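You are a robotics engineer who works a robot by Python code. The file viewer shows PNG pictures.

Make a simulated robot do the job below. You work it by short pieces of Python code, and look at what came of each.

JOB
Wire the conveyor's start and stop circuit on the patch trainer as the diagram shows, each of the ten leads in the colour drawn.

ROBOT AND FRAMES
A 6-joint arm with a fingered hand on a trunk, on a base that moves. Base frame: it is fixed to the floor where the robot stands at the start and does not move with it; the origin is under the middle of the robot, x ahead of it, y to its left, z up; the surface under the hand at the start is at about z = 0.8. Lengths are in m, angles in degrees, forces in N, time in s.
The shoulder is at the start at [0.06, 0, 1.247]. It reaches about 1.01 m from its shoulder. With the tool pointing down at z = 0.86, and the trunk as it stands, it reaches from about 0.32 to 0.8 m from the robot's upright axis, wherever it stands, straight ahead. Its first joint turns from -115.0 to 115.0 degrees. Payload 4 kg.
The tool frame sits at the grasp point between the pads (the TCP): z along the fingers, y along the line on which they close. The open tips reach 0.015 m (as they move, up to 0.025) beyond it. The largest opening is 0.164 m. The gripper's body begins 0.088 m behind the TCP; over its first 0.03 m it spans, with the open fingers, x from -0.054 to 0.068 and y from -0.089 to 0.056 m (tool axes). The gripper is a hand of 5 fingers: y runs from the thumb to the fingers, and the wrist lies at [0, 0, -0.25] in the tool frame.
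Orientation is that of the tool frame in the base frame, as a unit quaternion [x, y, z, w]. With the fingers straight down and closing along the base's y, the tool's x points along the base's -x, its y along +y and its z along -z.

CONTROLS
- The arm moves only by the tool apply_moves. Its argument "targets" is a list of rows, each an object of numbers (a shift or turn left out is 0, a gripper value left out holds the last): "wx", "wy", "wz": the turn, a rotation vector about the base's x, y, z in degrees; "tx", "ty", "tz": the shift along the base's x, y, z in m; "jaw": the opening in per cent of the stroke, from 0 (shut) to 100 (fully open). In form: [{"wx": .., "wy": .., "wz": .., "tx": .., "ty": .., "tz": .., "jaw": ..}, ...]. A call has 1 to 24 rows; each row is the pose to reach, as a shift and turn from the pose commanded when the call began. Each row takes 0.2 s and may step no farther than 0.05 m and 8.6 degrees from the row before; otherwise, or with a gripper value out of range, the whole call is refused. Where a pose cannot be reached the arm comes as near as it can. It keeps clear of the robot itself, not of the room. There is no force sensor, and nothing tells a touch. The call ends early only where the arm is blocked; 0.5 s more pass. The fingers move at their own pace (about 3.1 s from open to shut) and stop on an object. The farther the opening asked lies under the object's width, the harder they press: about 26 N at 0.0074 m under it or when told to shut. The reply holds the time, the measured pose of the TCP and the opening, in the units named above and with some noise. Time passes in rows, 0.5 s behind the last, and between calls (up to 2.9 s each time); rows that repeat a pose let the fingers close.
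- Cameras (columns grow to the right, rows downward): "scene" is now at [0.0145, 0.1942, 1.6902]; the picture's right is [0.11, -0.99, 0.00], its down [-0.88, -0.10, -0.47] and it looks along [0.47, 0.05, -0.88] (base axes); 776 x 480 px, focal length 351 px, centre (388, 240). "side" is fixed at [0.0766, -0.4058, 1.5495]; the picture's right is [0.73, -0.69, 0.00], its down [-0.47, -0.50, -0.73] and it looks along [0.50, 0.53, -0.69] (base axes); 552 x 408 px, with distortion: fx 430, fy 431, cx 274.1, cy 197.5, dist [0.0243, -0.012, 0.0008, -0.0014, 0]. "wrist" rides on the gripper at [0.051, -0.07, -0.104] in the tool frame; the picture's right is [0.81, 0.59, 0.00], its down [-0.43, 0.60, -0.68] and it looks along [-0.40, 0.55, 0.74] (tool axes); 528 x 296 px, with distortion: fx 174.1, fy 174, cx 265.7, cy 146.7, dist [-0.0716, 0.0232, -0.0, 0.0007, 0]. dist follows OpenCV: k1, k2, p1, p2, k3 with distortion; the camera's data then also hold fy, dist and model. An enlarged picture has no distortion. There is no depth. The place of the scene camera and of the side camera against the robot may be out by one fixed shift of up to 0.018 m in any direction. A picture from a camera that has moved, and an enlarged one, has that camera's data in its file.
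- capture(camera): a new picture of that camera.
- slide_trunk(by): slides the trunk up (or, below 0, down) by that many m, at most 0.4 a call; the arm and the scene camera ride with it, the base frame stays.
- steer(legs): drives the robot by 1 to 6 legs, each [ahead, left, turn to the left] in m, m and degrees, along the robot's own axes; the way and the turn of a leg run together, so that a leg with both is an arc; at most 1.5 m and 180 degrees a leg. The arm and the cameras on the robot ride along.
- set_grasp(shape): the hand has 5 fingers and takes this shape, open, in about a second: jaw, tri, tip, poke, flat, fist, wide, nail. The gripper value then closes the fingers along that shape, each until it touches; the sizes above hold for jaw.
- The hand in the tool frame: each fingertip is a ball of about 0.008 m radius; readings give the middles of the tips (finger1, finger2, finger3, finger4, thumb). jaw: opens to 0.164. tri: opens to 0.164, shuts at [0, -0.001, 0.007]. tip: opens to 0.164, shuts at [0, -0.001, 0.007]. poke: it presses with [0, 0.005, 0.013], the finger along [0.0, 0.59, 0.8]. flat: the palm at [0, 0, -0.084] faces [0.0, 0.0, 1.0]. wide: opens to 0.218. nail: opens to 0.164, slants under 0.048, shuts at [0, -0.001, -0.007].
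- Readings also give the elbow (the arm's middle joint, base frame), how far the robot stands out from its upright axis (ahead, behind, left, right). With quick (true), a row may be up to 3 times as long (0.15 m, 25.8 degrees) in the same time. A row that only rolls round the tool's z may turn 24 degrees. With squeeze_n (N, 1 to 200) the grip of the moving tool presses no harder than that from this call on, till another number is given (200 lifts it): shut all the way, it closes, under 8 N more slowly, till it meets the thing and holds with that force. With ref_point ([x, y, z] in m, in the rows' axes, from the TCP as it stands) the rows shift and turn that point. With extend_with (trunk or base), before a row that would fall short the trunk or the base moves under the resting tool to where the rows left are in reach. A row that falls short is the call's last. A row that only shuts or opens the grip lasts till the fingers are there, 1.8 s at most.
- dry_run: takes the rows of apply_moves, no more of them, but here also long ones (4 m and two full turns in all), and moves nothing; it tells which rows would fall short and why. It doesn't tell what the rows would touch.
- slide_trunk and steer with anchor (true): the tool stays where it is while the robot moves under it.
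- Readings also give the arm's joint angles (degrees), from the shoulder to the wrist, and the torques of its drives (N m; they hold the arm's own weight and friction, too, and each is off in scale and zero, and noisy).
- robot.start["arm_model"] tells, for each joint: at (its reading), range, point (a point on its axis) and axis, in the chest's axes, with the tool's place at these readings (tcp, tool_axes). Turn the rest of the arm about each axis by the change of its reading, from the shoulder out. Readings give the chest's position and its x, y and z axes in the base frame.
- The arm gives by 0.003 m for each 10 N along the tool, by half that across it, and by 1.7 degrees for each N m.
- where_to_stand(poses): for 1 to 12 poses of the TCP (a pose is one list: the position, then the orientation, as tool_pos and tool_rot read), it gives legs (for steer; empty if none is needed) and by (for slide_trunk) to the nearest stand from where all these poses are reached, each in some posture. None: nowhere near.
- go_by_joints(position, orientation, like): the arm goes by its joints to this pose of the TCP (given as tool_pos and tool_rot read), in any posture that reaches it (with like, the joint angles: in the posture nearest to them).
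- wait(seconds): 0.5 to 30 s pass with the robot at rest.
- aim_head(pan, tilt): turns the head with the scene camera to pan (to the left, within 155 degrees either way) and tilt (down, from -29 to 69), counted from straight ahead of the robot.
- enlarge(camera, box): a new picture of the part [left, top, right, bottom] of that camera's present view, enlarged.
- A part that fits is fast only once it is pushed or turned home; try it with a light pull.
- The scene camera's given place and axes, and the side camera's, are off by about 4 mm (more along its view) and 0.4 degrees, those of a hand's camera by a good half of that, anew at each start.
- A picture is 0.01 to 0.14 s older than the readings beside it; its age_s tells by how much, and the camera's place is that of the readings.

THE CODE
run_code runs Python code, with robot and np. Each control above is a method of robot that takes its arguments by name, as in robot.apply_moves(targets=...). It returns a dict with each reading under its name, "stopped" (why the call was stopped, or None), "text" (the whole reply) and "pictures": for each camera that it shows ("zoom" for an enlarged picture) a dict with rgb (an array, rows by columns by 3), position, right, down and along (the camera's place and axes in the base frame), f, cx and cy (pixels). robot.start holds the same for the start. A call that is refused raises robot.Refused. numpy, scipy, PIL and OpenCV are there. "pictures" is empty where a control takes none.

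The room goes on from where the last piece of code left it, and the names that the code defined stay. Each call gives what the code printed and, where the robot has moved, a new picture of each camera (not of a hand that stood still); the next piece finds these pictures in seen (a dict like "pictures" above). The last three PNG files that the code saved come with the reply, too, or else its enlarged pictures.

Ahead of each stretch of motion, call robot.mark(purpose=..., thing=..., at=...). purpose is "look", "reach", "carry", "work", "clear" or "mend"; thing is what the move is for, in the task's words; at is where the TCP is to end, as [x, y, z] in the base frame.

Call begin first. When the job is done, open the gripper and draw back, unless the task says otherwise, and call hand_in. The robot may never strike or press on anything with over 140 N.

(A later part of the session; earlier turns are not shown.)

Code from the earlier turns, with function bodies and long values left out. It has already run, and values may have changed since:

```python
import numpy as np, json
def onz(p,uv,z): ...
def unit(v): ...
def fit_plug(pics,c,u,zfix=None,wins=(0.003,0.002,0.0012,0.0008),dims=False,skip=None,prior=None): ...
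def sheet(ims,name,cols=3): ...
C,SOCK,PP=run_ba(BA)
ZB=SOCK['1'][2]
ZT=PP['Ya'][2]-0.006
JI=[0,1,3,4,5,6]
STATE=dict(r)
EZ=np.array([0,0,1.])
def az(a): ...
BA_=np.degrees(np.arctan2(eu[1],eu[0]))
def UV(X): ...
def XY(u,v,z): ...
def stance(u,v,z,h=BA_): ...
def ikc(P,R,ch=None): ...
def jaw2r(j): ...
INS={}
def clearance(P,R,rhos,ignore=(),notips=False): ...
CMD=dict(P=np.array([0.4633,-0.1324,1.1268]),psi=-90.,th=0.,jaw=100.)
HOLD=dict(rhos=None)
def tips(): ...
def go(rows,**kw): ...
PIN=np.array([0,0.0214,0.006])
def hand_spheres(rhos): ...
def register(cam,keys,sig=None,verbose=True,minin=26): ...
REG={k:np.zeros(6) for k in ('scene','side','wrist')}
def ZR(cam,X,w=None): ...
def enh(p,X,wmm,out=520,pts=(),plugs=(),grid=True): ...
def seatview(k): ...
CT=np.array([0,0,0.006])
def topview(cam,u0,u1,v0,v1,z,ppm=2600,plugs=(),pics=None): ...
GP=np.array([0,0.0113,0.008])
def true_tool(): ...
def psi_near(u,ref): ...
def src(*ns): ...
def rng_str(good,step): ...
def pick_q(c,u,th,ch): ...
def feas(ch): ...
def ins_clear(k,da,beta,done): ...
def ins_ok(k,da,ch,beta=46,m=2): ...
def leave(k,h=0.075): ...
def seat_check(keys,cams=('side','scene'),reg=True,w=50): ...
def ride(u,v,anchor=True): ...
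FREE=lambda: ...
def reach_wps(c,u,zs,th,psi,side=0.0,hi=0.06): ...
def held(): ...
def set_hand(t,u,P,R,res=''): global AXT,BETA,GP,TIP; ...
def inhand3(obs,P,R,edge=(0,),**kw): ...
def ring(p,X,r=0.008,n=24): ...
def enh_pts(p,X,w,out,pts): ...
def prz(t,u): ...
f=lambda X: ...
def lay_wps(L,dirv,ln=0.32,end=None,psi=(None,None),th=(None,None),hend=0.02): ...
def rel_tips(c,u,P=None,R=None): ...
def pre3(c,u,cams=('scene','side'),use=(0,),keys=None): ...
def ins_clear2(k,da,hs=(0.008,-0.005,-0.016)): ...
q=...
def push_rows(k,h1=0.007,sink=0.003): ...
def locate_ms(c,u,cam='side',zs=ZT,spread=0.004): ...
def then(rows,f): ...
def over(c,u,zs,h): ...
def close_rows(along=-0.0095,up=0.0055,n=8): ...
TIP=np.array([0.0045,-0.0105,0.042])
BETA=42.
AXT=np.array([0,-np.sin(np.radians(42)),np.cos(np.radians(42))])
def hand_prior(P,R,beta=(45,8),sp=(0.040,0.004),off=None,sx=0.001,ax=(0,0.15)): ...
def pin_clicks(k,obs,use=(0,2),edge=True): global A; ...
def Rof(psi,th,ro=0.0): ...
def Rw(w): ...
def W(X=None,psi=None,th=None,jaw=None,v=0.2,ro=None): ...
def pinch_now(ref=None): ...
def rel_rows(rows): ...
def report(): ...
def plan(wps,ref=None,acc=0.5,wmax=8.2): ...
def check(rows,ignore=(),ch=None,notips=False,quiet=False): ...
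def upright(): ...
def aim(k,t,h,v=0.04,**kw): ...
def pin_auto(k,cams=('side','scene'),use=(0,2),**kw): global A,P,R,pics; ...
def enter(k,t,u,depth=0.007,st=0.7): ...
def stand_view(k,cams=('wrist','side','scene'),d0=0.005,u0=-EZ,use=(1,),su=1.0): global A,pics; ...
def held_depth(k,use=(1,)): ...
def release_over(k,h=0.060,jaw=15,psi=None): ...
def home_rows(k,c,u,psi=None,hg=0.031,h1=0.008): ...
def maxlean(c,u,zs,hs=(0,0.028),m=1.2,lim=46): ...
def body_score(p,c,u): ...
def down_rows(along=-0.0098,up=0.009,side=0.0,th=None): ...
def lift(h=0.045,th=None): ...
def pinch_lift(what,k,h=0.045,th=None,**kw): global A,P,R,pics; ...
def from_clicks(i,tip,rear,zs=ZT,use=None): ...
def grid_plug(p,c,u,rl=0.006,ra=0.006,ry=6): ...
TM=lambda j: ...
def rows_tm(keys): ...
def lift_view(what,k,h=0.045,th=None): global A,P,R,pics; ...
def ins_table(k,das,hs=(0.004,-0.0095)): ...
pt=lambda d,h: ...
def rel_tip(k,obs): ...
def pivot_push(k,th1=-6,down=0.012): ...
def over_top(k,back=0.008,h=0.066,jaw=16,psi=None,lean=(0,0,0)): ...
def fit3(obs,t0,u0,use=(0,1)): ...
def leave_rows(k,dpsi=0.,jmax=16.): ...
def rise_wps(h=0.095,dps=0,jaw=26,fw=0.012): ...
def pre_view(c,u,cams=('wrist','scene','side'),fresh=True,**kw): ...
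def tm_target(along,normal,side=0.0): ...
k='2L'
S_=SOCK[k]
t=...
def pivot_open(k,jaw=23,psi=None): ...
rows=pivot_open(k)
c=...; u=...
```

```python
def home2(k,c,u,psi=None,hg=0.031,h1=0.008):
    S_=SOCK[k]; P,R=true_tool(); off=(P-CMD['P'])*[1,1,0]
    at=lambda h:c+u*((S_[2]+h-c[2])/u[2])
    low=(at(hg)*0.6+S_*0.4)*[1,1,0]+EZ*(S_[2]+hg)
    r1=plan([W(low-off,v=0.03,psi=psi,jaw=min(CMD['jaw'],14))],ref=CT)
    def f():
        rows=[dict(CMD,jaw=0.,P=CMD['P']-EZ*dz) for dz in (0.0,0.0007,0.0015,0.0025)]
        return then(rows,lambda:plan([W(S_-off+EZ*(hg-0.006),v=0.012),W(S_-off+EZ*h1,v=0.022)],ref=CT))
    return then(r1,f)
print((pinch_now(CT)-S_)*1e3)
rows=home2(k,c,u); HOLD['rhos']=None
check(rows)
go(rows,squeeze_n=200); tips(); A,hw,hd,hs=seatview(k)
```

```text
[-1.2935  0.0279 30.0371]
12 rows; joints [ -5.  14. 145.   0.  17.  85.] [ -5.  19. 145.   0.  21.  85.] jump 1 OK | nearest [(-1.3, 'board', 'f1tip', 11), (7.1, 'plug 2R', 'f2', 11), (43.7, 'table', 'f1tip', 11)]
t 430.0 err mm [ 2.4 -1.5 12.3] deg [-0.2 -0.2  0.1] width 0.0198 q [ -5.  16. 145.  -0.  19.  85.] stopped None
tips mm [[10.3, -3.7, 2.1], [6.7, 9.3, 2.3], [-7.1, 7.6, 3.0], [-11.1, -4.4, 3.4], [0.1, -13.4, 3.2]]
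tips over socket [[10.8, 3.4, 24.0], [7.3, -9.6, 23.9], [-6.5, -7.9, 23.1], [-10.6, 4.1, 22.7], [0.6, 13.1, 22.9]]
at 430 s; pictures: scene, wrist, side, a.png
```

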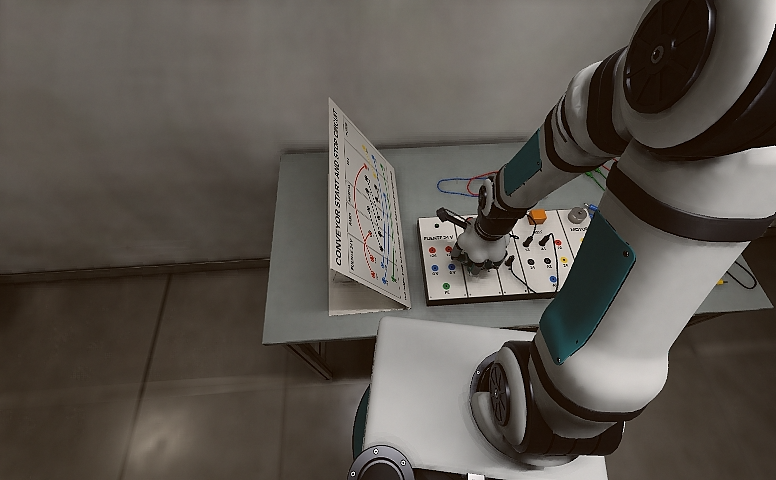

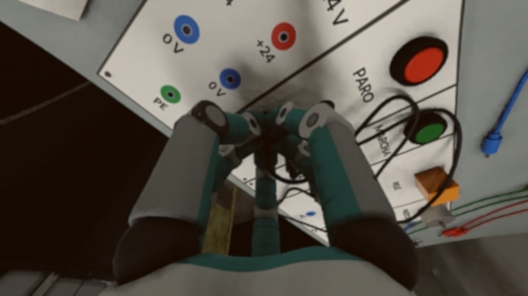

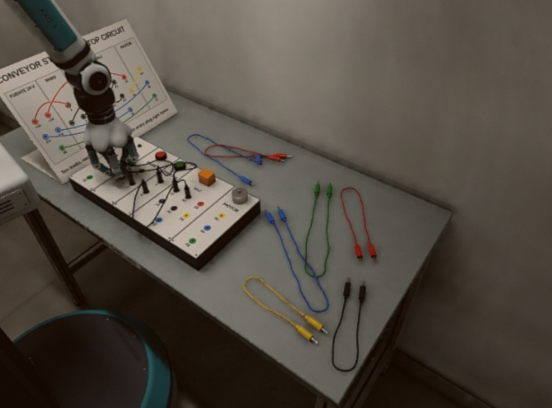

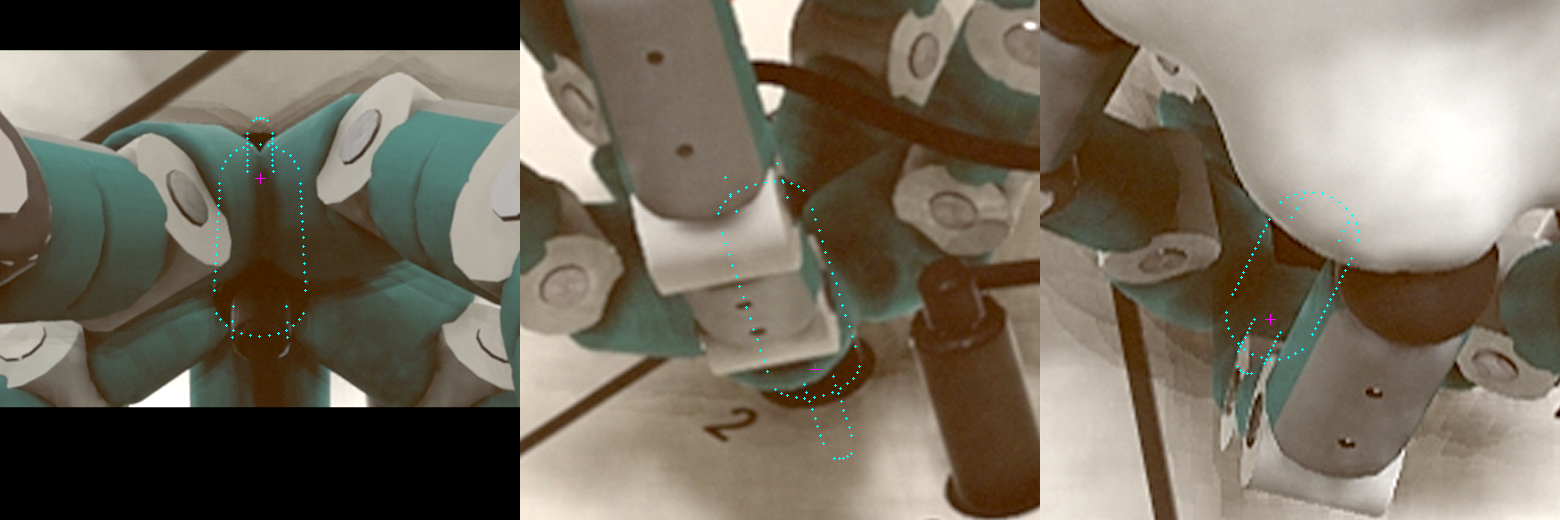

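```python
INS['2L']=1; HOLD['rhos']=None
register('side',FREE(),verbose=False); register('scene',FREE(),verbose=False)
im=topview('side',0.58,0.86,0.05,0.47,ZT+0.003,3600); im.save('a.png')
X=XY(0.75,0.17,ZT+0.005); p=ZR('side',X); sheet([enh(p,X,150,out=1100)[0]],'b.png')
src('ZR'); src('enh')
```

```text
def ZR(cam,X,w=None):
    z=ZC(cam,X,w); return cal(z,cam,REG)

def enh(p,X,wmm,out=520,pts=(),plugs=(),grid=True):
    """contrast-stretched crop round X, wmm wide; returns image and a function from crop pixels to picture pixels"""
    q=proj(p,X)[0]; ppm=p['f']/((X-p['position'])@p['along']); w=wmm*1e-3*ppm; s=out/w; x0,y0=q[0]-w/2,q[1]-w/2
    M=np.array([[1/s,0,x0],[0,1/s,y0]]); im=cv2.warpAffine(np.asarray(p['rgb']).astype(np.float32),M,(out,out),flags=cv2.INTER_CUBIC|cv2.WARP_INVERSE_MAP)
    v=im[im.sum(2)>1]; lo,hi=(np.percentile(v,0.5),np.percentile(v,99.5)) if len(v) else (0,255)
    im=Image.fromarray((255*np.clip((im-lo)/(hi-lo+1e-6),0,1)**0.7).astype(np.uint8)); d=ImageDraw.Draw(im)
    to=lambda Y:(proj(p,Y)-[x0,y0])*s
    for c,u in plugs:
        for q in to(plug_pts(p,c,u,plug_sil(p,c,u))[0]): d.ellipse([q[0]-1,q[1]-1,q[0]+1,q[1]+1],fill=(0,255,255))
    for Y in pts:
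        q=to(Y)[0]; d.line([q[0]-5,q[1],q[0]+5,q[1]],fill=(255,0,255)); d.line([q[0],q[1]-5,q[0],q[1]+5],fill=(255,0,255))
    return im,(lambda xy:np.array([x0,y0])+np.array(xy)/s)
at 430 s; pictures: a.png, b.png
```

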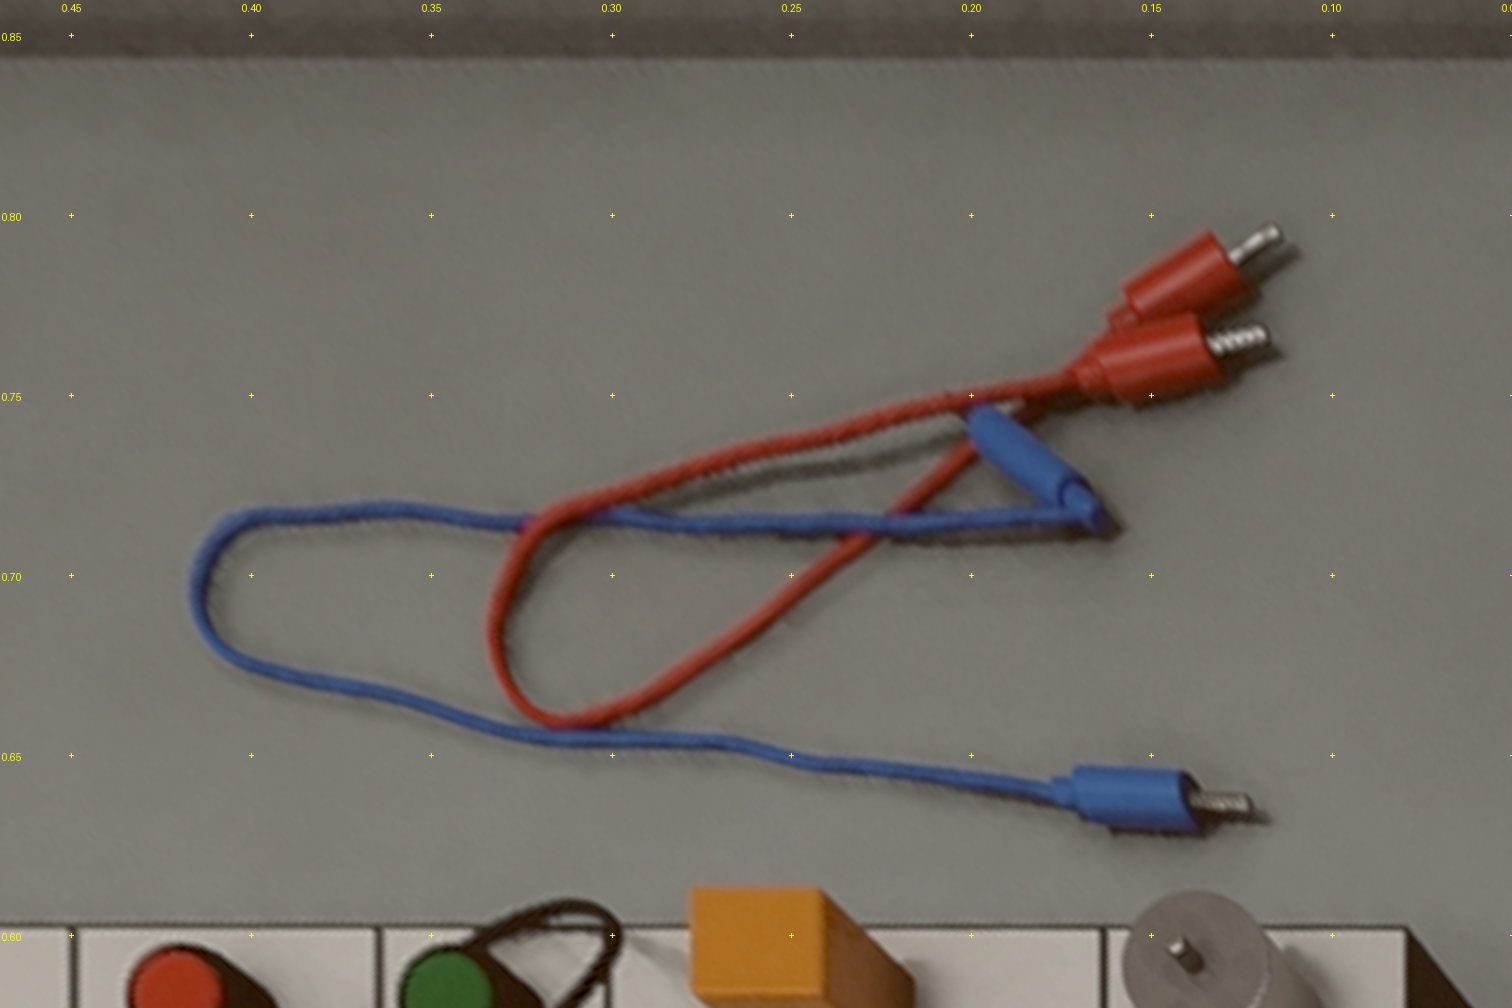

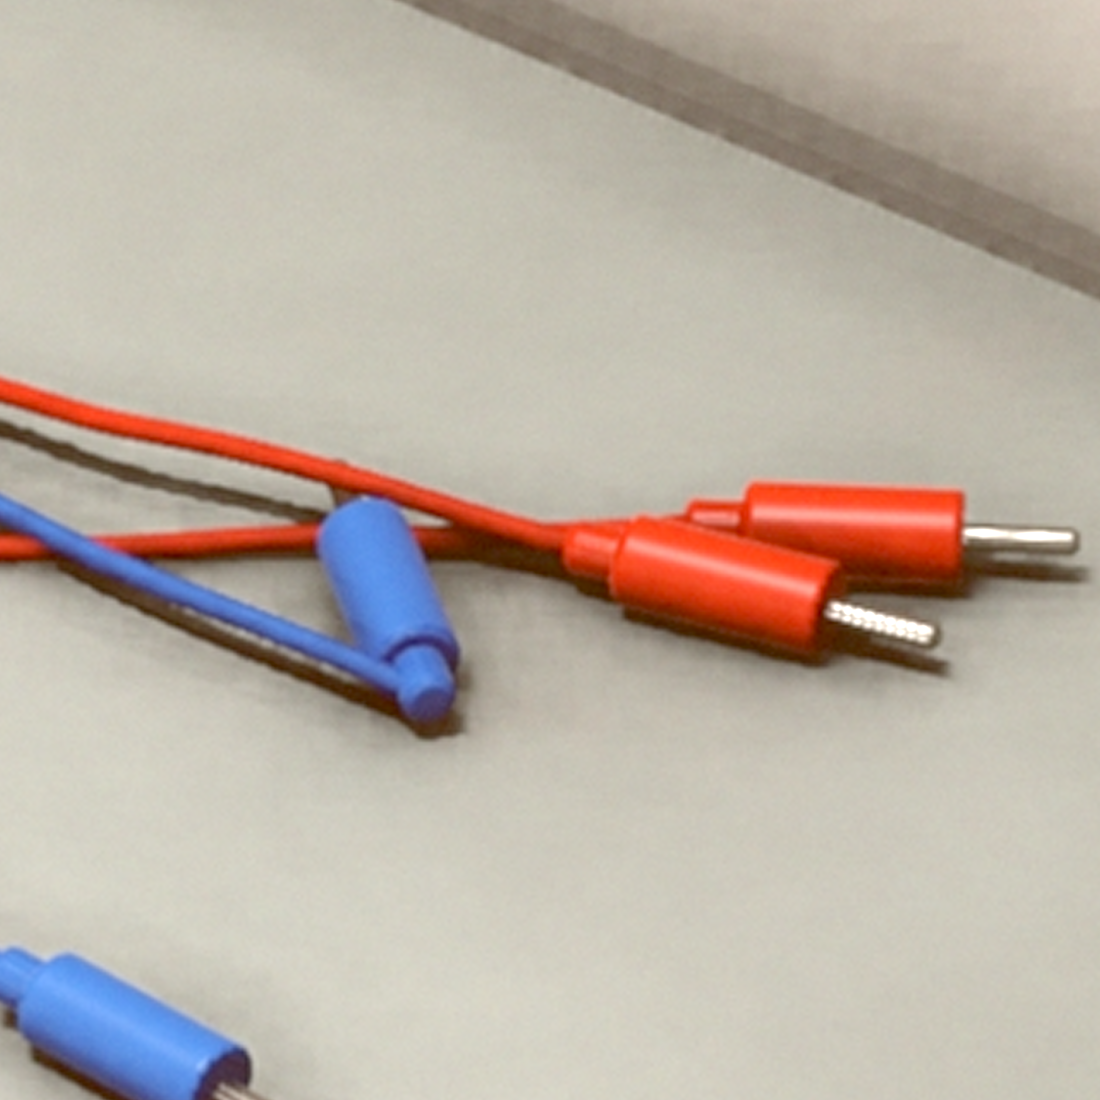

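```python
X=XY(0.75,0.17,ZT+0.005); pics=[ZR('side',X)]; A=[enh(pics[0],X,150,out=1100)]
cn,un=from_clicks(0,(934,634),(568,546))
cf,uf=from_clicks(0,(1073,541),(692,518))
cb,ub=from_clicks(0,(338,468),(427,700))
sheet([enh(pics[0],X,150,out=900,plugs=[(cn,un),(cf,uf),(cb,ub)])[0]],'a.png')
for st in [(0.065,0.42,1.16),(0.10,0.42,1.16),(0.065,0.30,1.13),(0.065,0.08,1.097)]:
    ch=stance(*st,h=0); print(st,[None if (q:=pick_q(cn,un,th,ch)) is None else np.round(q[JI]).tolist() for th in (45,)])
print('second plug options, left stance')
for uu,vv in ((0.76,0.33),(0.70,0.30),(0.66,0.25)):
    for d in (-90,-60,-40,-20,0,20,40,60,90):
        q=pick_q(XY(uu,vv,ZT+0.006),az(BA_+d),45,None); print((uu,vv),d,None if q is None else np.round(q[JI]).tolist())
```

```text
[0.7573 0.1468 0.8035] -76.1 [65] 0.128
[0.7765 0.1382 0.8035] -58.8 [69] 0.15
[0.728  0.1809 0.8035] 51.8 [56] 0.096
(0.065, 0.42, 1.16) [[-2.0, 61.0, 83.0, -73.0, 43.0, -54.0]]
(0.1, 0.42, 1.16) [[-1.0, 57.0, 91.0, -78.0, 42.0, -47.0]]
(0.065, 0.3, 1.13) [[-13.0, 56.0, 86.0, -65.0, 50.0, -52.0]]
(0.065, 0.08, 1.097) [[-33.0, 59.0, 75.0, -50.0, 66.0, -52.0]]
second plug options, left stance
(0.76, 0.33) -90 [-19.0, 67.0, 70.0, -51.0, 64.0, -49.0]
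(0.76, 0.33) -60 [-18.0, 56.0, 93.0, -78.0, 42.0, -46.0]
(0.76, 0.33) -40 [-14.0, 52.0, 104.0, -109.0, 31.0, -34.0]
(0.76, 0.33) -20 [-8.0, 49.0, 110.0, -150.0, 25.0, -15.0]
(0.76, 0.33) 0 [-1.0, 49.0, 111.0, 164.0, 25.0, 8.0]
(0.76, 0.33) 20 [6.0, 51.0, 106.0, 120.0, 29.0, 29.0]
(0.76, 0.33) 40 [10.0, 54.0, 97.0, 86.0, 38.0, 43.0]
(0.76, 0.33) 60 [12.0, 60.0, 83.0, 64.0, 52.0, 49.0]
(0.76, 0.33) 90 [11.0, 73.0, 56.0, 43.0, 76.0, 48.0]
(0.7, 0.3) -90 [-17.0, 59.0, 87.0, -56.0, 57.0, -42.0]
(0.7, 0.3) -60 [-15.0, 51.0, 106.0, -89.0, 40.0, -34.0]
(0.7, 0.3) -40 [-11.0, 47.0, 115.0, -123.0, 33.0, -21.0]
(0.7, 0.3) -20 [-4.0, 45.0, 120.0, -162.0, 31.0, -6.0]
(0.7, 0.3) 0 [5.0, 45.0, 120.0, 159.0, 31.0, 7.0]
(0.7, 0.3) 20 [12.0, 47.0, 115.0, 120.0, 33.0, 22.0]
(0.7, 0.3) 40 [16.0, 51.0, 105.0, 88.0, 40.0, 35.0]
(0.7, 0.3) 60 [18.0, 56.0, 93.0, 64.0, 52.0, 41.0]
(0.7, 0.3) 90 [16.0, 66.0, 70.0, 42.0, 73.0, 40.0]
(0.66, 0.25) -90 [-12.0, 54.0, 97.0, -63.0, 53.0, -38.0]
(0.66, 0.25) -60 [-10.0, 47.0, 114.0, -101.0, 38.0, -26.0]
(0.66, 0.25) -40 [-4.0, 45.0, 122.0, -136.0, 34.0, -13.0]
(0.66, 0.25) -20 [4.0, 44.0, 125.0, -173.0, 34.0, -2.0]
(0.66, 0.25) 0 [13.0, 44.0, 124.0, 150.0, 34.0, 9.0]
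(0.66, 0.25) 20 [20.0, 46.0, 117.0, 113.0, 36.0, 22.0]
(0.66, 0.25) 40 [23.0, 50.0, 107.0, 82.0, 43.0, 33.0]
(0.66, 0.25) 60 [24.0, 55.0, 95.0, 60.0, 54.0, 38.0]
(0.66, 0.25) 90 [21.0, 65.0, 73.0, 39.0, 74.0, 36.0]
at 430 s; pictures: a.png
```

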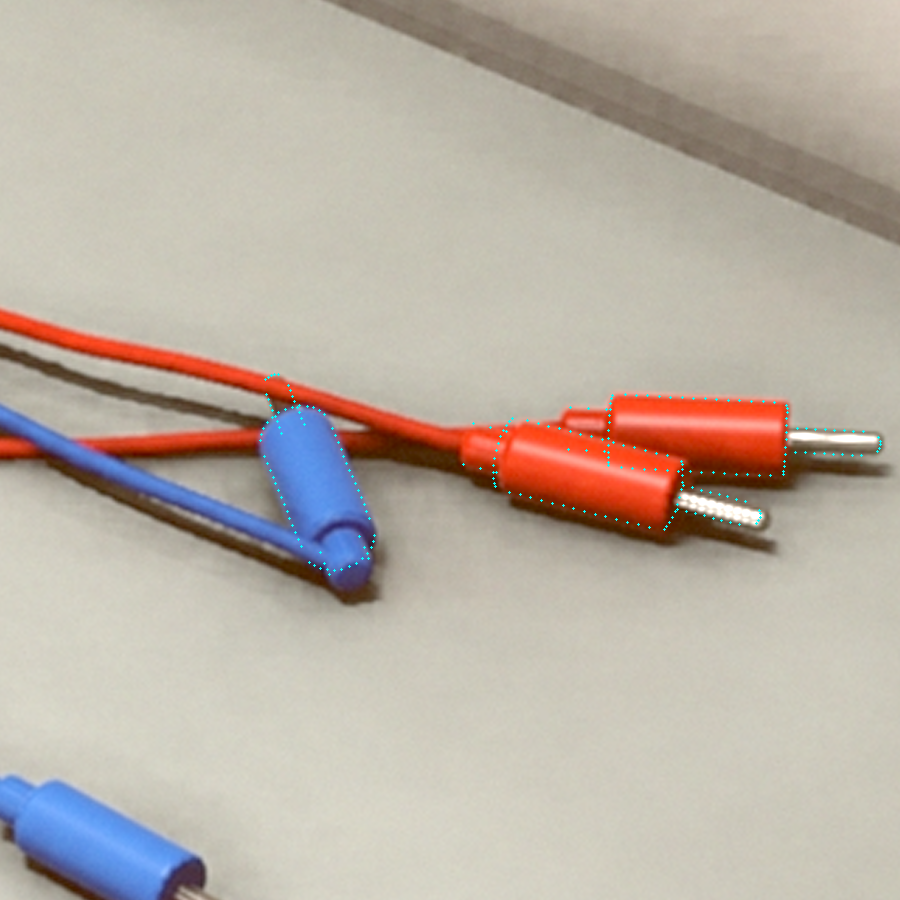

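```python
def plug_clear(P,R,jaw,plugs):
    S,nm=hand_spheres([jaw2r(jaw)]*5); X=P+S[:,:3]@R.T; out=[]
    for name,(c,u) in plugs.items():
        s=(X-c)@u; r=np.linalg.norm(X-c-np.outer(s,u),axis=1)
        cyl=lambda a,b,rr:np.hypot(np.maximum(np.maximum(a-s,s-b),0),np.maximum(r-rr,0))
        d=np.minimum.reduce([cyl(-0.0145,0.0145,0.006),cyl(-0.0225,0,0.0035),cyl(0,0.0305,0.002)])-S[:,3]
        i=np.argmin(d); out.append((name,round(float(d[i])*1e3,1),nm[i]))
    return out
Ln=np.cross(EZ,un); psn=psi_near(un,-425)
for a,l,th in ((38,-6,15),(38,-6,25),(38,-6,35),(-8.5,0,40),(-8.5,0,45)):
    X=cn+un*a*1e-3+Ln*l*1e-3+EZ*0.003; R_=Rof(psn,th); P_=X-R_@TM(25)
    print(a,l,th,plug_clear(P_,R_,25,dict(Rn=(cn,un),Rf=(cf,uf),B=(cb+EZ*0.002,ub))),clearance(P_,R_,[jaw2r(25)]*5)[:3],np.round(ikc(P_,R_)[JI]))
Xh=cn+un*0.036-Ln*0.005+EZ*0.035
r1=leave_rows(k,0,16)
rows=then(r1,lambda:plan(rise_wps(h=0.105,jaw=22,fw=0.004)+[W(XY(0.56,0.31,ZB+0.16),psi=-330,th=8,jaw=25,v=0.2),W(XY(0.73,0.14,ZT+0.11),psi=psn+8,th=24,v=0.2),W(Xh,psi=psn,th=25,v=0.12)]))
check(rows)
```

```text
38 -6 15 [('Rn', 2.9, 'f3tip'), ('Rf', -1.3, 'f3'), ('B', 31.6, 'f2')] [(np.float64(0.0), 'table', 'f2tip'), (np.float64(34.0), 'wall', 'f4'), (np.float64(132.8), 'board', 'f1')] [  12.   65.   63.  -17.   45. -115.]
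38 -6 25 [('Rn', 2.9, 'f3tip'), ('Rf', -2.5, 'f3'), ('B', 22.6, 'f2')] [(np.float64(0.0), 'table', 'f2tip'), (np.float64(36.4), 'wall', 'f4'), (np.float64(131.0), 'board', 'f1')] [  9.  62.  70. -35.  39. -98.]
38 -6 35 [('Rn', 2.9, 'f3tip'), ('Rf', -3.9, 'f3'), ('B', 13.6, 'f2')] [(np.float64(0.0), 'table', 'f2tip'), (np.float64(39.0), 'wall', 'f4'), (np.float64(128.9), 'board', 'f1')] [  6.  61.  76. -55.  38. -77.]
-8.5 0 40 [('Rn', 2.0, 'f3tip'), ('Rf', -5.3, 'f3tip'), ('B', -2.9, 'f2')] [(np.float64(0.0), 'table', 'f2tip'), (np.float64(45.7), 'wall', 'f4'), (np.float64(122.5), 'board', 'f1')] [  0.  59.  81. -65.  40. -63.]
-8.5 0 45 [('Rn', 2.0, 'f3tip'), ('Rf', -5.3, 'f3tip'), ('B', -5.2, 'f2')] [(np.float64(0.0), 'table', 'f2tip'), (np.float64(47.0), 'wall', 'f4'), (np.float64(121.2), 'board', 'f1')] [ -1.  60.  82. -72.  43. -55.]
33 rows; joints [  -5.    0.   72.  -33.   18. -173.] [  8.  58. 145.   7.  44. 177.] jump 350 BAD | nearest [(-8.3, 'plug 2L', 'f2tip', 0), (4.1, 'board', 'f1tip', 0), (7.9, 'plug 2R', 'f2', 3)]
at 430 s; pictures: none, as the robot has not moved
```

```python
psn=psi_near(un,-65)
for jaw,th in ((25,45),(12,45),(25,38)):
    X=cn-un*0.0085+EZ*0.003; R_=Rof(psn,th); P_=X-R_@TM(jaw); S,nm=hand_spheres([jaw2r(jaw)]*5); Y=P_+S[:,:3]@R_.T
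    print(jaw,th,[(round((y-cn)@un*1e3),round((y-cn)@Ln*1e3),round((y[2]-ZT)*1e3),round(s[3]*1e3,1)) for y,s,n in zip(Y,S,nm) if n.startswith('f2')][:12])
print([(round((y-cn)@un*1e3),round((y-cn)@Ln*1e3)) for y in (cb-ub*0.0225,cb-ub*0.0145,cb+ub*0.0145,cb+ub*0.0305)])
for dps in (-25,-15,0,15,25):
    print(dps,[(th,plug_clear(cn-un*0.0085+EZ*0.003-Rof(psn+dps,th)@TM(22),Rof(psn+dps,th),22,dict(B=(cb+EZ*0.0005,ub)))[0][1]) for th in (35,38,41,44)])
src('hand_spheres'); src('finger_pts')
```

```text
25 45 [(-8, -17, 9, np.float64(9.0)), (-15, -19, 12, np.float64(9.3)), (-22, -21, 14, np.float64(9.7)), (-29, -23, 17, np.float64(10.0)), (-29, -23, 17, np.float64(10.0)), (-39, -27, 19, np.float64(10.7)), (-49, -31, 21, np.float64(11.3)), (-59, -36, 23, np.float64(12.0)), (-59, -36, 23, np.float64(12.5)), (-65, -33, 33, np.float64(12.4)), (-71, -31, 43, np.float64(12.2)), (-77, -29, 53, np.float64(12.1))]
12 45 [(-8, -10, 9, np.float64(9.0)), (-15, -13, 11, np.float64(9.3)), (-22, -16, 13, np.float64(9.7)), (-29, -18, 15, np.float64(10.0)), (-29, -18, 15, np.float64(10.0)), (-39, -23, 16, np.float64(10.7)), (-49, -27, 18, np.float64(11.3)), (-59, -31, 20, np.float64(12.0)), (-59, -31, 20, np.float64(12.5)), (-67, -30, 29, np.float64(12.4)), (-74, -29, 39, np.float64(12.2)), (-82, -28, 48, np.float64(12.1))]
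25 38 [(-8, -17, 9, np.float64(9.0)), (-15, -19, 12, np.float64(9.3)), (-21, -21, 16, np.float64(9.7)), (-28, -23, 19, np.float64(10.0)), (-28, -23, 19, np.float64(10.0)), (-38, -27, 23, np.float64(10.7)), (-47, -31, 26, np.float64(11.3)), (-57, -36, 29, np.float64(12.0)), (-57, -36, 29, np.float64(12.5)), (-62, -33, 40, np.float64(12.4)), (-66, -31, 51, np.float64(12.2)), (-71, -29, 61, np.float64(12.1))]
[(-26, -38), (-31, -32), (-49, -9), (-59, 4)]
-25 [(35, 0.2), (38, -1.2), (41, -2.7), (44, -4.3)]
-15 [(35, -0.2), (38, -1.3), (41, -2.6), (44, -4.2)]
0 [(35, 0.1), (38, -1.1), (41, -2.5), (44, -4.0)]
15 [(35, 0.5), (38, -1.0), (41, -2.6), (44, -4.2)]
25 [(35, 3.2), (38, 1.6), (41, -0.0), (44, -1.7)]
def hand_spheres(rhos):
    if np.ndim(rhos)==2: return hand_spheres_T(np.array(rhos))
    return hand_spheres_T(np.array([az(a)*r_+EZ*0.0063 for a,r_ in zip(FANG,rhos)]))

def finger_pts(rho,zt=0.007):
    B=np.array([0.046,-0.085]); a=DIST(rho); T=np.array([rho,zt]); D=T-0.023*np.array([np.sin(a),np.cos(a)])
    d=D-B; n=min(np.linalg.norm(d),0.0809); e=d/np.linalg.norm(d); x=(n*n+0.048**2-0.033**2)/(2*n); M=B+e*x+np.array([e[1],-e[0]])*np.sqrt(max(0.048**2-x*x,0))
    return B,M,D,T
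at 430 s; pictures: none, as the robot has not moved
```

```python
def synth(beta,s=0.039):
    global TIP,AXT,BETA,GP
    BETA=beta; AXT=np.array([0,-np.sin(np.radians(beta)),np.cos(np.radians(beta))]); GP=np.array([0,0.0107,0.0042]); TIP=GP+AXT*s
HR5=np.array([[7.6,-1.7,2.2],[11.9,10.2,4.0],[-12.2,11.0,4.1],[-7.8,-2.0,4.2],[-0.2,-8.9,4.4]])*1e-3
HOLD['rhos']=HR5
for b in (45,52):
    synth(b); print('beta',b); ins_table('1',range(-140,-85,10))
synth(45); INS['1']=1; print('24L'); ins_table('24L',range(60,131,10)); del INS['1']
HOLD['rhos']=None
done=['A1t','4','13','2R','3','2L','1']
print('24R after 24L',[(da,ins_clear('24R',da,45,done+['24L'])[:2]) for da in range(-40,51,10)])
print('24R first',[(da,ins_clear('24R',da,45,done)[:2]) for da in range(-40,51,10)])
print('24L after 24R',[(da,ins_clear('24L',da,45,done+['24R'])[:2]) for da in range(-50,131,10)])
```

```text
beta 45
-140 [(5.6, 'board', 'f5'), (10.6, 'PARO', 'f1'), (22.7, 'lamp', 'f5')] 9.5 [[107, -23, 71, 164], [119, -21, 55, 160], [129, -15, 40, 151], [138, 0, 26, 130]]
-130 [(5.6, 'board', 'f5'), (11.0, 'PARO', 'f1'), (18.5, 'lamp', 'f5')] 6.2 [[111, -28, 68, 162], [122, -25, 53, 156], [131, -19, 39, 145], [138, 0, 26, 120]]
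-120 [(5.6, 'board', 'f5'), (12.8, 'PARO', 'f1'), (20.6, 'lamp', 'f5')] 5.2 [[115, -34, 64, 161], [125, -31, 50, 153], [132, -22, 36, 139], [137, 0, 27, 110]]
-110 [(5.6, 'board', 'f5'), (16.3, 'PARO', 'f1'), (19.8, 'plug 2L', 'f4')] 6.7 [[120, -40, 60, 160], [128, -36, 47, 150], [134, -25, 34, 133], [137, 0, 27, 100]]
-100 [(5.6, 'board', 'f5'), (12.4, 'plug 2L', 'f4'), (22.2, 'PARO', 'f1')] 5.5 [[125, -48, 56, 160], [131, -43, 43, 148], [135, -29, 32, 126], [136, 0, 27, 90]]
-90 [(5.0, 'plug 2L', 'f4'), (5.6, 'board', 'f5'), (24.4, 'plug 2R', 'f3')] 5.5 [[130, -56, 53, 161], [135, -50, 39, 146], [137, -32, 29, 120], [136, 0, 27, 80]]
beta 52
-140 [(-2.8, 'board', 'f5'), (6.8, 'PARO', 'f1'), (16.6, 'lamp', 'f5')] 9.5 [[103, -24, 78, 165], [116, -22, 60, 162], [128, -17, 42, 153], [139, 0, 25, 130]]
-130 [(-2.8, 'board', 'f5'), (7.2, 'PARO', 'f1'), (11.0, 'lamp', 'f5')] 6.2 [[107, -30, 74, 164], [119, -27, 57, 158], [130, -20, 40, 147], [138, 0, 26, 119]]
-120 [(-2.8, 'board', 'f5'), (8.1, 'PARO', 'f1'), (13.9, 'lamp', 'f5')] 5.2 [[111, -35, 70, 163], [122, -32, 54, 156], [131, -24, 38, 142], [138, 0, 26, 109]]
-110 [(-2.8, 'board', 'f5'), (12.5, 'PARO', 'f1'), (19.7, 'plug 2L', 'f4')] 6.7 [[116, -42, 67, 162], [126, -38, 50, 154], [133, -28, 36, 136], [137, 0, 26, 99]]
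-100 [(-2.8, 'board', 'f5'), (12.1, 'plug 2L', 'f4'), (17.1, 'card', 'wrist')] 5.5 [[122, -49, 63, 163], [130, -45, 47, 152], [135, -32, 33, 131], [136, 0, 26, 89]]
-90 [(-2.8, 'board', 'f5'), (4.5, 'plug 2L', 'f4'), (14.4, 'card', 'wrist')] 5.5 [[127, -57, 59, 165], [134, -53, 43, 152], [137, -36, 30, 125], [136, 0, 27, 79]]
24L
60 [(-5.2, 'plug 2L', 'f5'), (5.6, 'board', 'f5'), (20.6, 'plug 1', 'f4')] 39.6 [[146, 92, 44, -172], [146, 82, 28, -148], [142, 41, 20, -97], [134, 0, 28, -49]]
70 [(1.3, 'plug 2L', 'f5'), (5.6, 'board', 'f5'), (19.1, 'plug 2R', 'f5')] 39.1 [[141, 79, 46, -167], [142, 70, 31, -146], [140, 38, 23, -105], [135, 0, 28, -59]]
80 [(5.6, 'board', 'f5'), (5.8, 'plug 1', 'f5'), (8.7, 'plug 2R', 'cam')] 37.4 [[136, 67, 49, -164], [139, 59, 35, -146], [138, 36, 26, -112], [135, 0, 27, -68]]
90 [(-2.5, 'plug 1', 'f5'), (-1.2, 'plug 2R', 'cam'), (5.6, 'board', 'f5')] 36.7 [[130, 57, 52, -161], [135, 51, 39, -146], [137, 32, 29, -119], [136, 0, 27, -78]]
100 [(5.6, 'board', 'f5'), (6.0, 'plug 1', 'f5'), (9.1, 'plug 2R', 'cam')] 37.1 [[125, 49, 56, -160], [131, 44, 43, -148], [135, 29, 31, -125], [136, 0, 27, -88]]
110 [(3.8, 'plug 3', 'cam'), (5.6, 'board', 'f5'), (16.5, 'plug 2L', 'f1')] 38.5 [[120, 42, 60, -160], [128, 37, 46, -150], [134, 26, 34, -132], [137, 0, 27, -98]]
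120 [(5.6, 'board', 'f5'), (14.1, 'plug 3', 'cam'), (18.7, 'PARO', 'f5')] 40.8 [[116, 35, 64, -160], [125, 31, 49, -153], [132, 22, 36, -138], [137, 0, 27, -108]]
130 [(5.6, 'board', 'f5'), (20.2, 'PARO', 'f5'), (20.3, 'plug 1', 'f1')] 39.7 [[111, 29, 67, -162], [122, 26, 52, -156], [131, 19, 38, -144], [138, 0, 26, -119]]
24R after 24L [(-40, (-7.5, 'plug 24L')), (-30, (-6.6, 'plug 24L')), (-20, (-2.3, 'plug 24L')), (-10, (-1.0, 'plug 24L')), (0, (0.9, 'plug 2L')), (10, (0.6, 'plug 2L')), (20, (5.7, 'plug 2L')), (30, (-3.0, 'plug 2L')), (40, (-14.2, 'plug 2L')), (50, (-10.7, 'plug 2L'))]
24R first [(-40, (1.8, 'card')), (-30, (8.8, 'board')), (-20, (8.8, 'board')), (-10, (6.3, 'plug 2L')), (0, (0.9, 'plug 2L')), (10, (0.6, 'plug 2L')), (20, (5.7, 'plug 2L')), (30, (-3.0, 'plug 2L')), (40, (-14.2, 'plug 2L')), (50, (-10.7, 'plug 2L'))]
24L after 24R [(-50, (-42.5, 'card')), (-40, (-33.0, 'card')), (-30, (-20.1, 'card')), (-20, (-4.0, 'card')), (-10, (6.8, 'plug 24R')), (0, (2.3, 'plug 24R')), (10, (-1.0, 'plug 24R')), (20, (-2.4, 'plug 24R')), (30, (-6.6, 'plug 24R')), (40, (-7.9, 'plug 24R')), (50, (-9.9, 'plug 24R')), (60, (-6.1, 'plug 24R')), (70, (-2.9, 'plug 24R')), (80, (-9.3, 'plug 24R')), (90, (-12.4, 'plug 24R')), (100, (-8.2, 'plug 24R')), (110, (-1.7, 'plug 24R')), (120, (-5.8, 'plug 24R')), (130, (-9.2, 'plug 24R'))]
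at 430 s; pictures: none, as the robot has not moved
```

```python
Xh=cn+un*0.030-Ln*0.004+EZ*0.034
r1=leave_rows(k,0,16)
rows=then(r1,lambda:plan(rise_wps(h=0.10,jaw=22,fw=0.004)+[W(XY(0.52,0.33,ZB+0.15),psi=-200,th=3,jaw=25,v=0.2),W(XY(0.72,0.15,ZT+0.13),psi=psn-25,th=14,v=0.2),W(Xh,psi=psn,th=20,v=0.12)]))
if check(rows):
    robot.mark(purpose='clear',thing='black plug in socket 2L',at=[float(x) for x in rows[8]['P']]); go(rows[:9])
    robot.mark(purpose='reach',thing='first plug of a red lead',at=[float(x) for x in rows[-1]['P']]); go(rows[9:])
    seat_check(['2L','2R','3','13'])
    import shutil; shutil.copy('a.png','b.png')
    REG['wrist']=np.zeros(6); X=cn; pics=[ZR('wrist',X,170),ZR('scene',X),ZR('side',X)]; A=[enh(p,X,w,out=620,plugs=[(cn,un),(cf,uf),(cb,ub)]) for p,w in zip(pics,(130,130,130))]; sheet([a[0] for a in A],'a.png')
```

```text
35 rows; joints [  -5.    0.   69.  -25.   18. -107.] [ 10.  59. 145.   2.  58.  85.] jump 9 OK | nearest [(-8.3, 'plug 2L', 'f2tip', 0), (4.1, 'board', 'f1tip', 0), (7.9, 'plug 2R', 'f2', 3)]
t 432.4 err mm [ 2.6 -0.6  0.2] deg [-0.5  0.4 -0. ] width 0.0372 q [ -5.  -0. 142.  -0.  38.  82.] stopped None
t 438.8 err mm [ 1.  -1.   0.7] deg [-0.   0.1 -0.1] width 0.0397 q [  10.   58.   71.  -25.   42. -107.] stopped None
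at 439 s; pictures: scene, wrist, side, b.png, a.png
```

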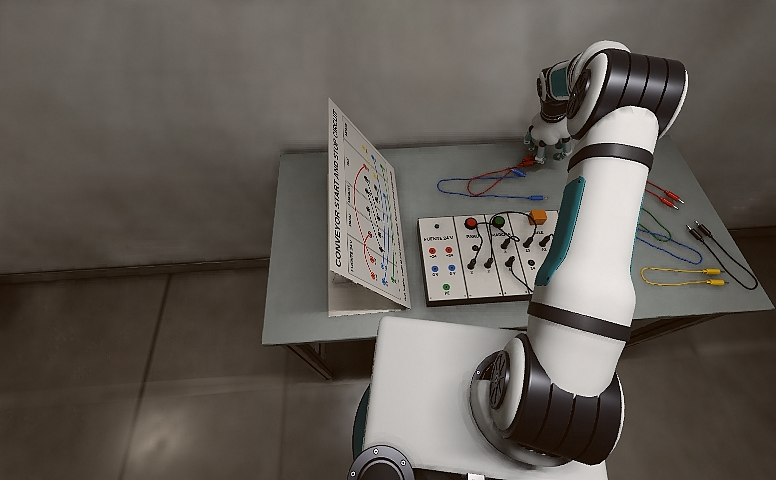

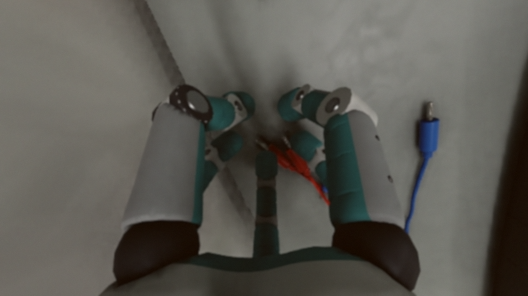

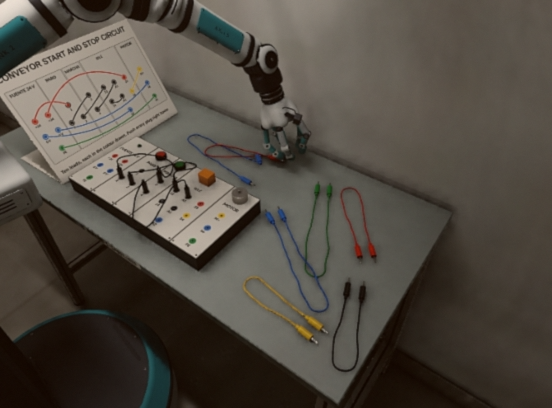

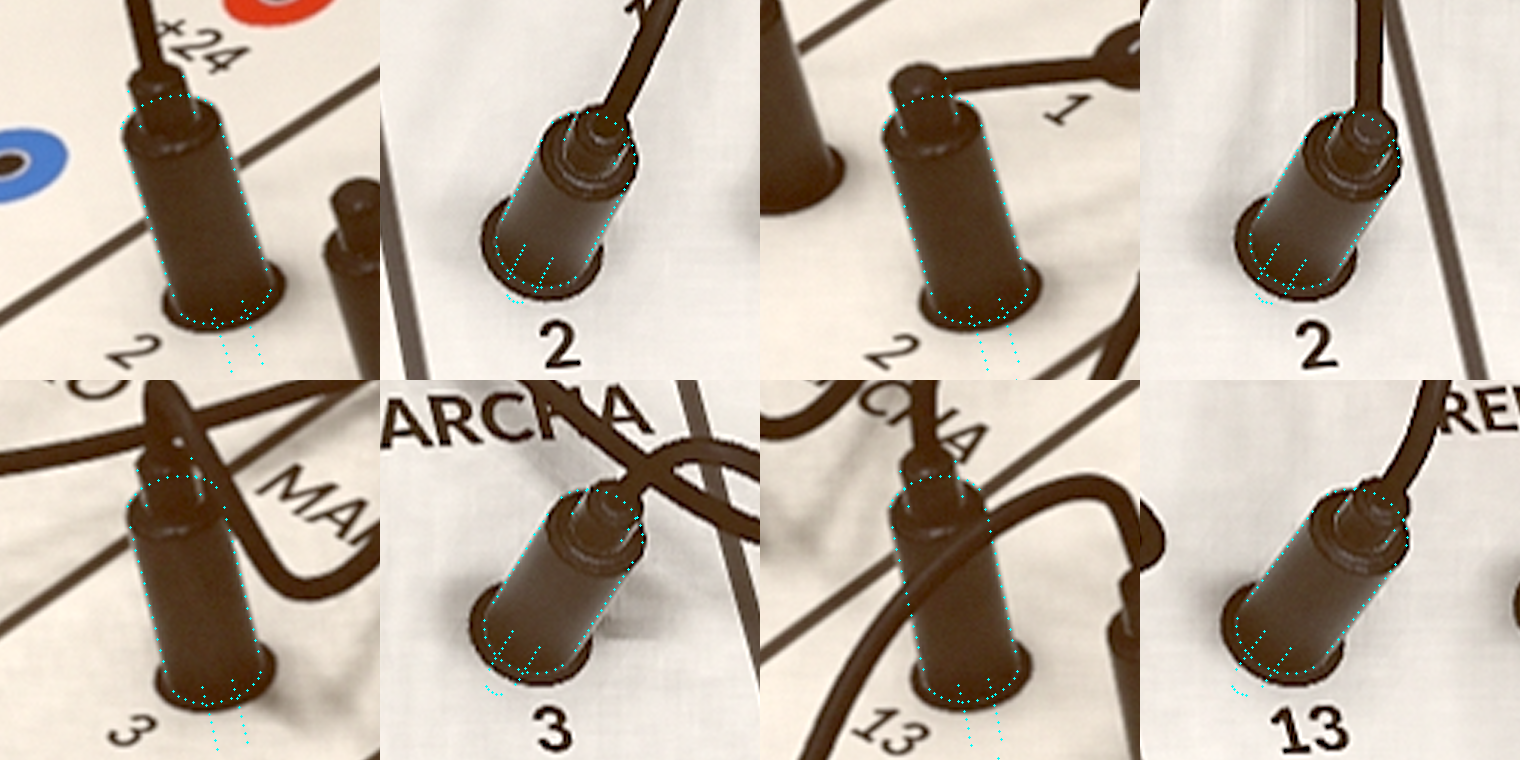

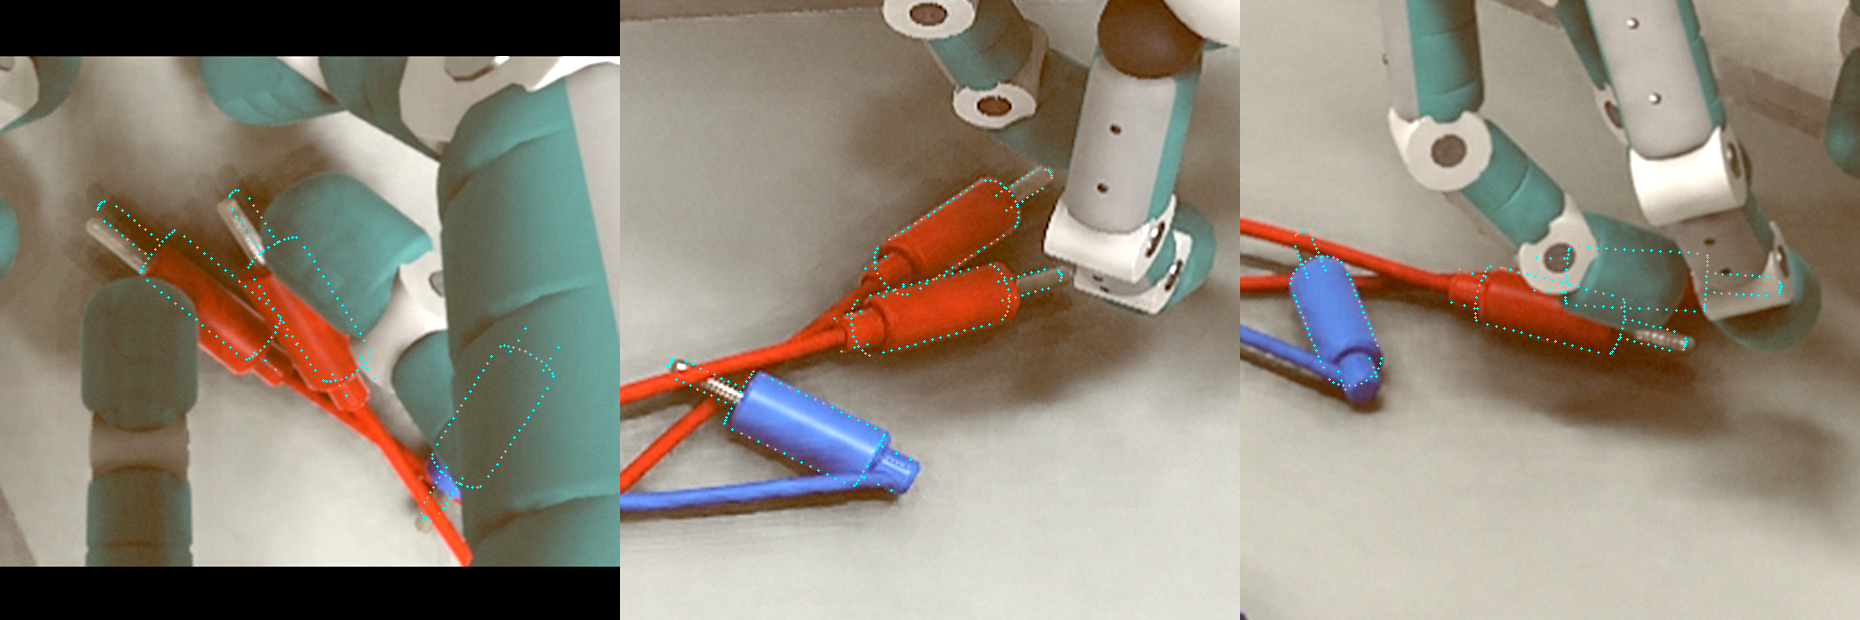

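```python
hw=pics[0]
tn=onz(hw,A[0][1]((225,205)),ZT+0.006); rn=onz(hw,A[0][1]((355,405)),ZT+0.006)
tf=onz(hw,A[0][1]((92,222)),ZT+0.006); rf=onz(hw,A[0][1]((279,380)),ZT+0.006); tb=onz(hw,A[0][1]((422,526)),ZT+0.006)
for nm_,a,b in (('n tip',tn,cn+un*0.0305),('n rear',rn,cn-un*0.0225),('f tip',tf,cf+uf*0.0305),('f rear',rf,cf-uf*0.0225),('b tip',tb,cb+ub*0.0305)):
    print(nm_,np.round(((a-b)@np.stack([un,Ln]).T)*1e3,1))
print(np.linalg.norm(tn-rn),np.linalg.norm(tf-rf))
P,R=true_tool(); T=P+np.array(STATE['fingertips'])@R.T
print('true-cmd',(P-CMD['P'])*1e3, hw['position'], hw['along'])
sheet([enh(p,cn+un*0.02+EZ*0.02,130,out=620,pts=T)[0] for p in pics],'a.png')
```

```text
n tip [-1.5  2.9]
n rear [-2.5  3.3]
f tip [-2.4  3.8]
f rear [-3.5  4.7]
b tip [-2.  2.]
0.05399492042816526 0.05380987140557256
true-cmd [2.566  1.7433 2.2941] [0.7033 0.1889 0.9724] [ 0.2622  0.4004 -0.878 ]
at 439 s; pictures: a.png
```

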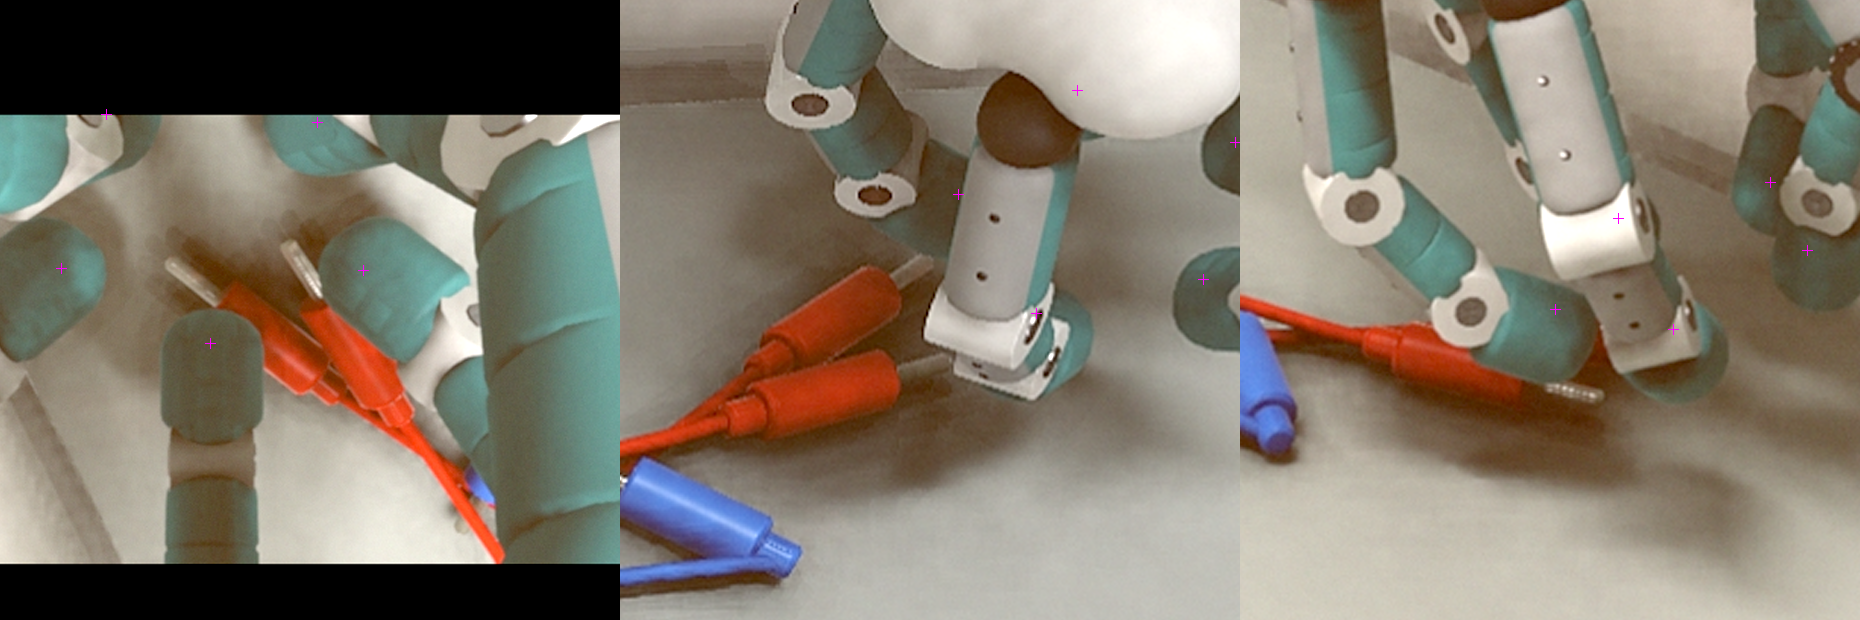

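```python
c0=XY(0.637,0.155,ZT+0.006); u0=az(BA_-95)
cB,uB,pB=locate_ms(c0,u0,'side'); ps_=ZR('scene',cB); cB2,uB2,info=fit_plug([pB,ps_],cB,uB,wins=(0.0015,0.001,0.0007)); print(UV(cB2)-[0,0,ZT],uB2,info['n'],info['med'])
hwB=ZR('wrist',cB,110)
AB=[enh(p,cB,70,out=500,plugs=[(cB,uB)]) for p in (hwB,ps_,pB)]; sheet([a[0] for a in AB],'a.png')
cBw,uBw,sc=grid_plug(hwB,cB,uB); print('wrist-fit minus side fit',(cBw-cB)*1e3,sc)
cfw,ufw,sc=grid_plug(hw,cf-un*0.003+Ln*0.004,uf,rl=0.003,ra=0.003,ry=2); print((cfw-cf)*1e3,sc)
cnw,unw,sc=grid_plug(hw,cn-un*0.002+Ln*0.003,un,rl=0.003,ra=0.003,ry=2); print((cnw-cn)*1e3,sc)
def cam_shift(p,pairs):
    Am=[];b=[]
    for seen_,true_ in pairs:
        d=unit(seen_-p['position']); M=np.eye(3)-np.outer(d,d); Am.append(M); b.append(M@(true_-p['position']))
    s,res,_,_=np.linalg.lstsq(np.vstack(Am),np.concatenate(b),rcond=None); print('camera shift',np.round(s*1e3,1),'rms',np.sqrt(res/len(pairs))*1e3); return s
sft=cam_shift(hw,[(cBw,cB),(cfw,cf),(cnw,cn)])
```

```text
plug uv [0.6362 0.1545 0.8035] dir -92.2 [62] 0.133 2.65
[0.6356 0.1534 0.0067] [ 0.1873 -0.9807 -0.0554] [61, 58] 0.139
wrist-fit minus side fit [1.1996 0.5244 0.0001] 4.697842597961426
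[1.8989 3.0556 0.    ] 3.9424006938934326
[ 1.7639  5.2062 -0.    ] 4.365781784057617
camera shift [-1.6 -1.8 -2. ] rms [1.6294]
at 439 s; pictures: a.png
```

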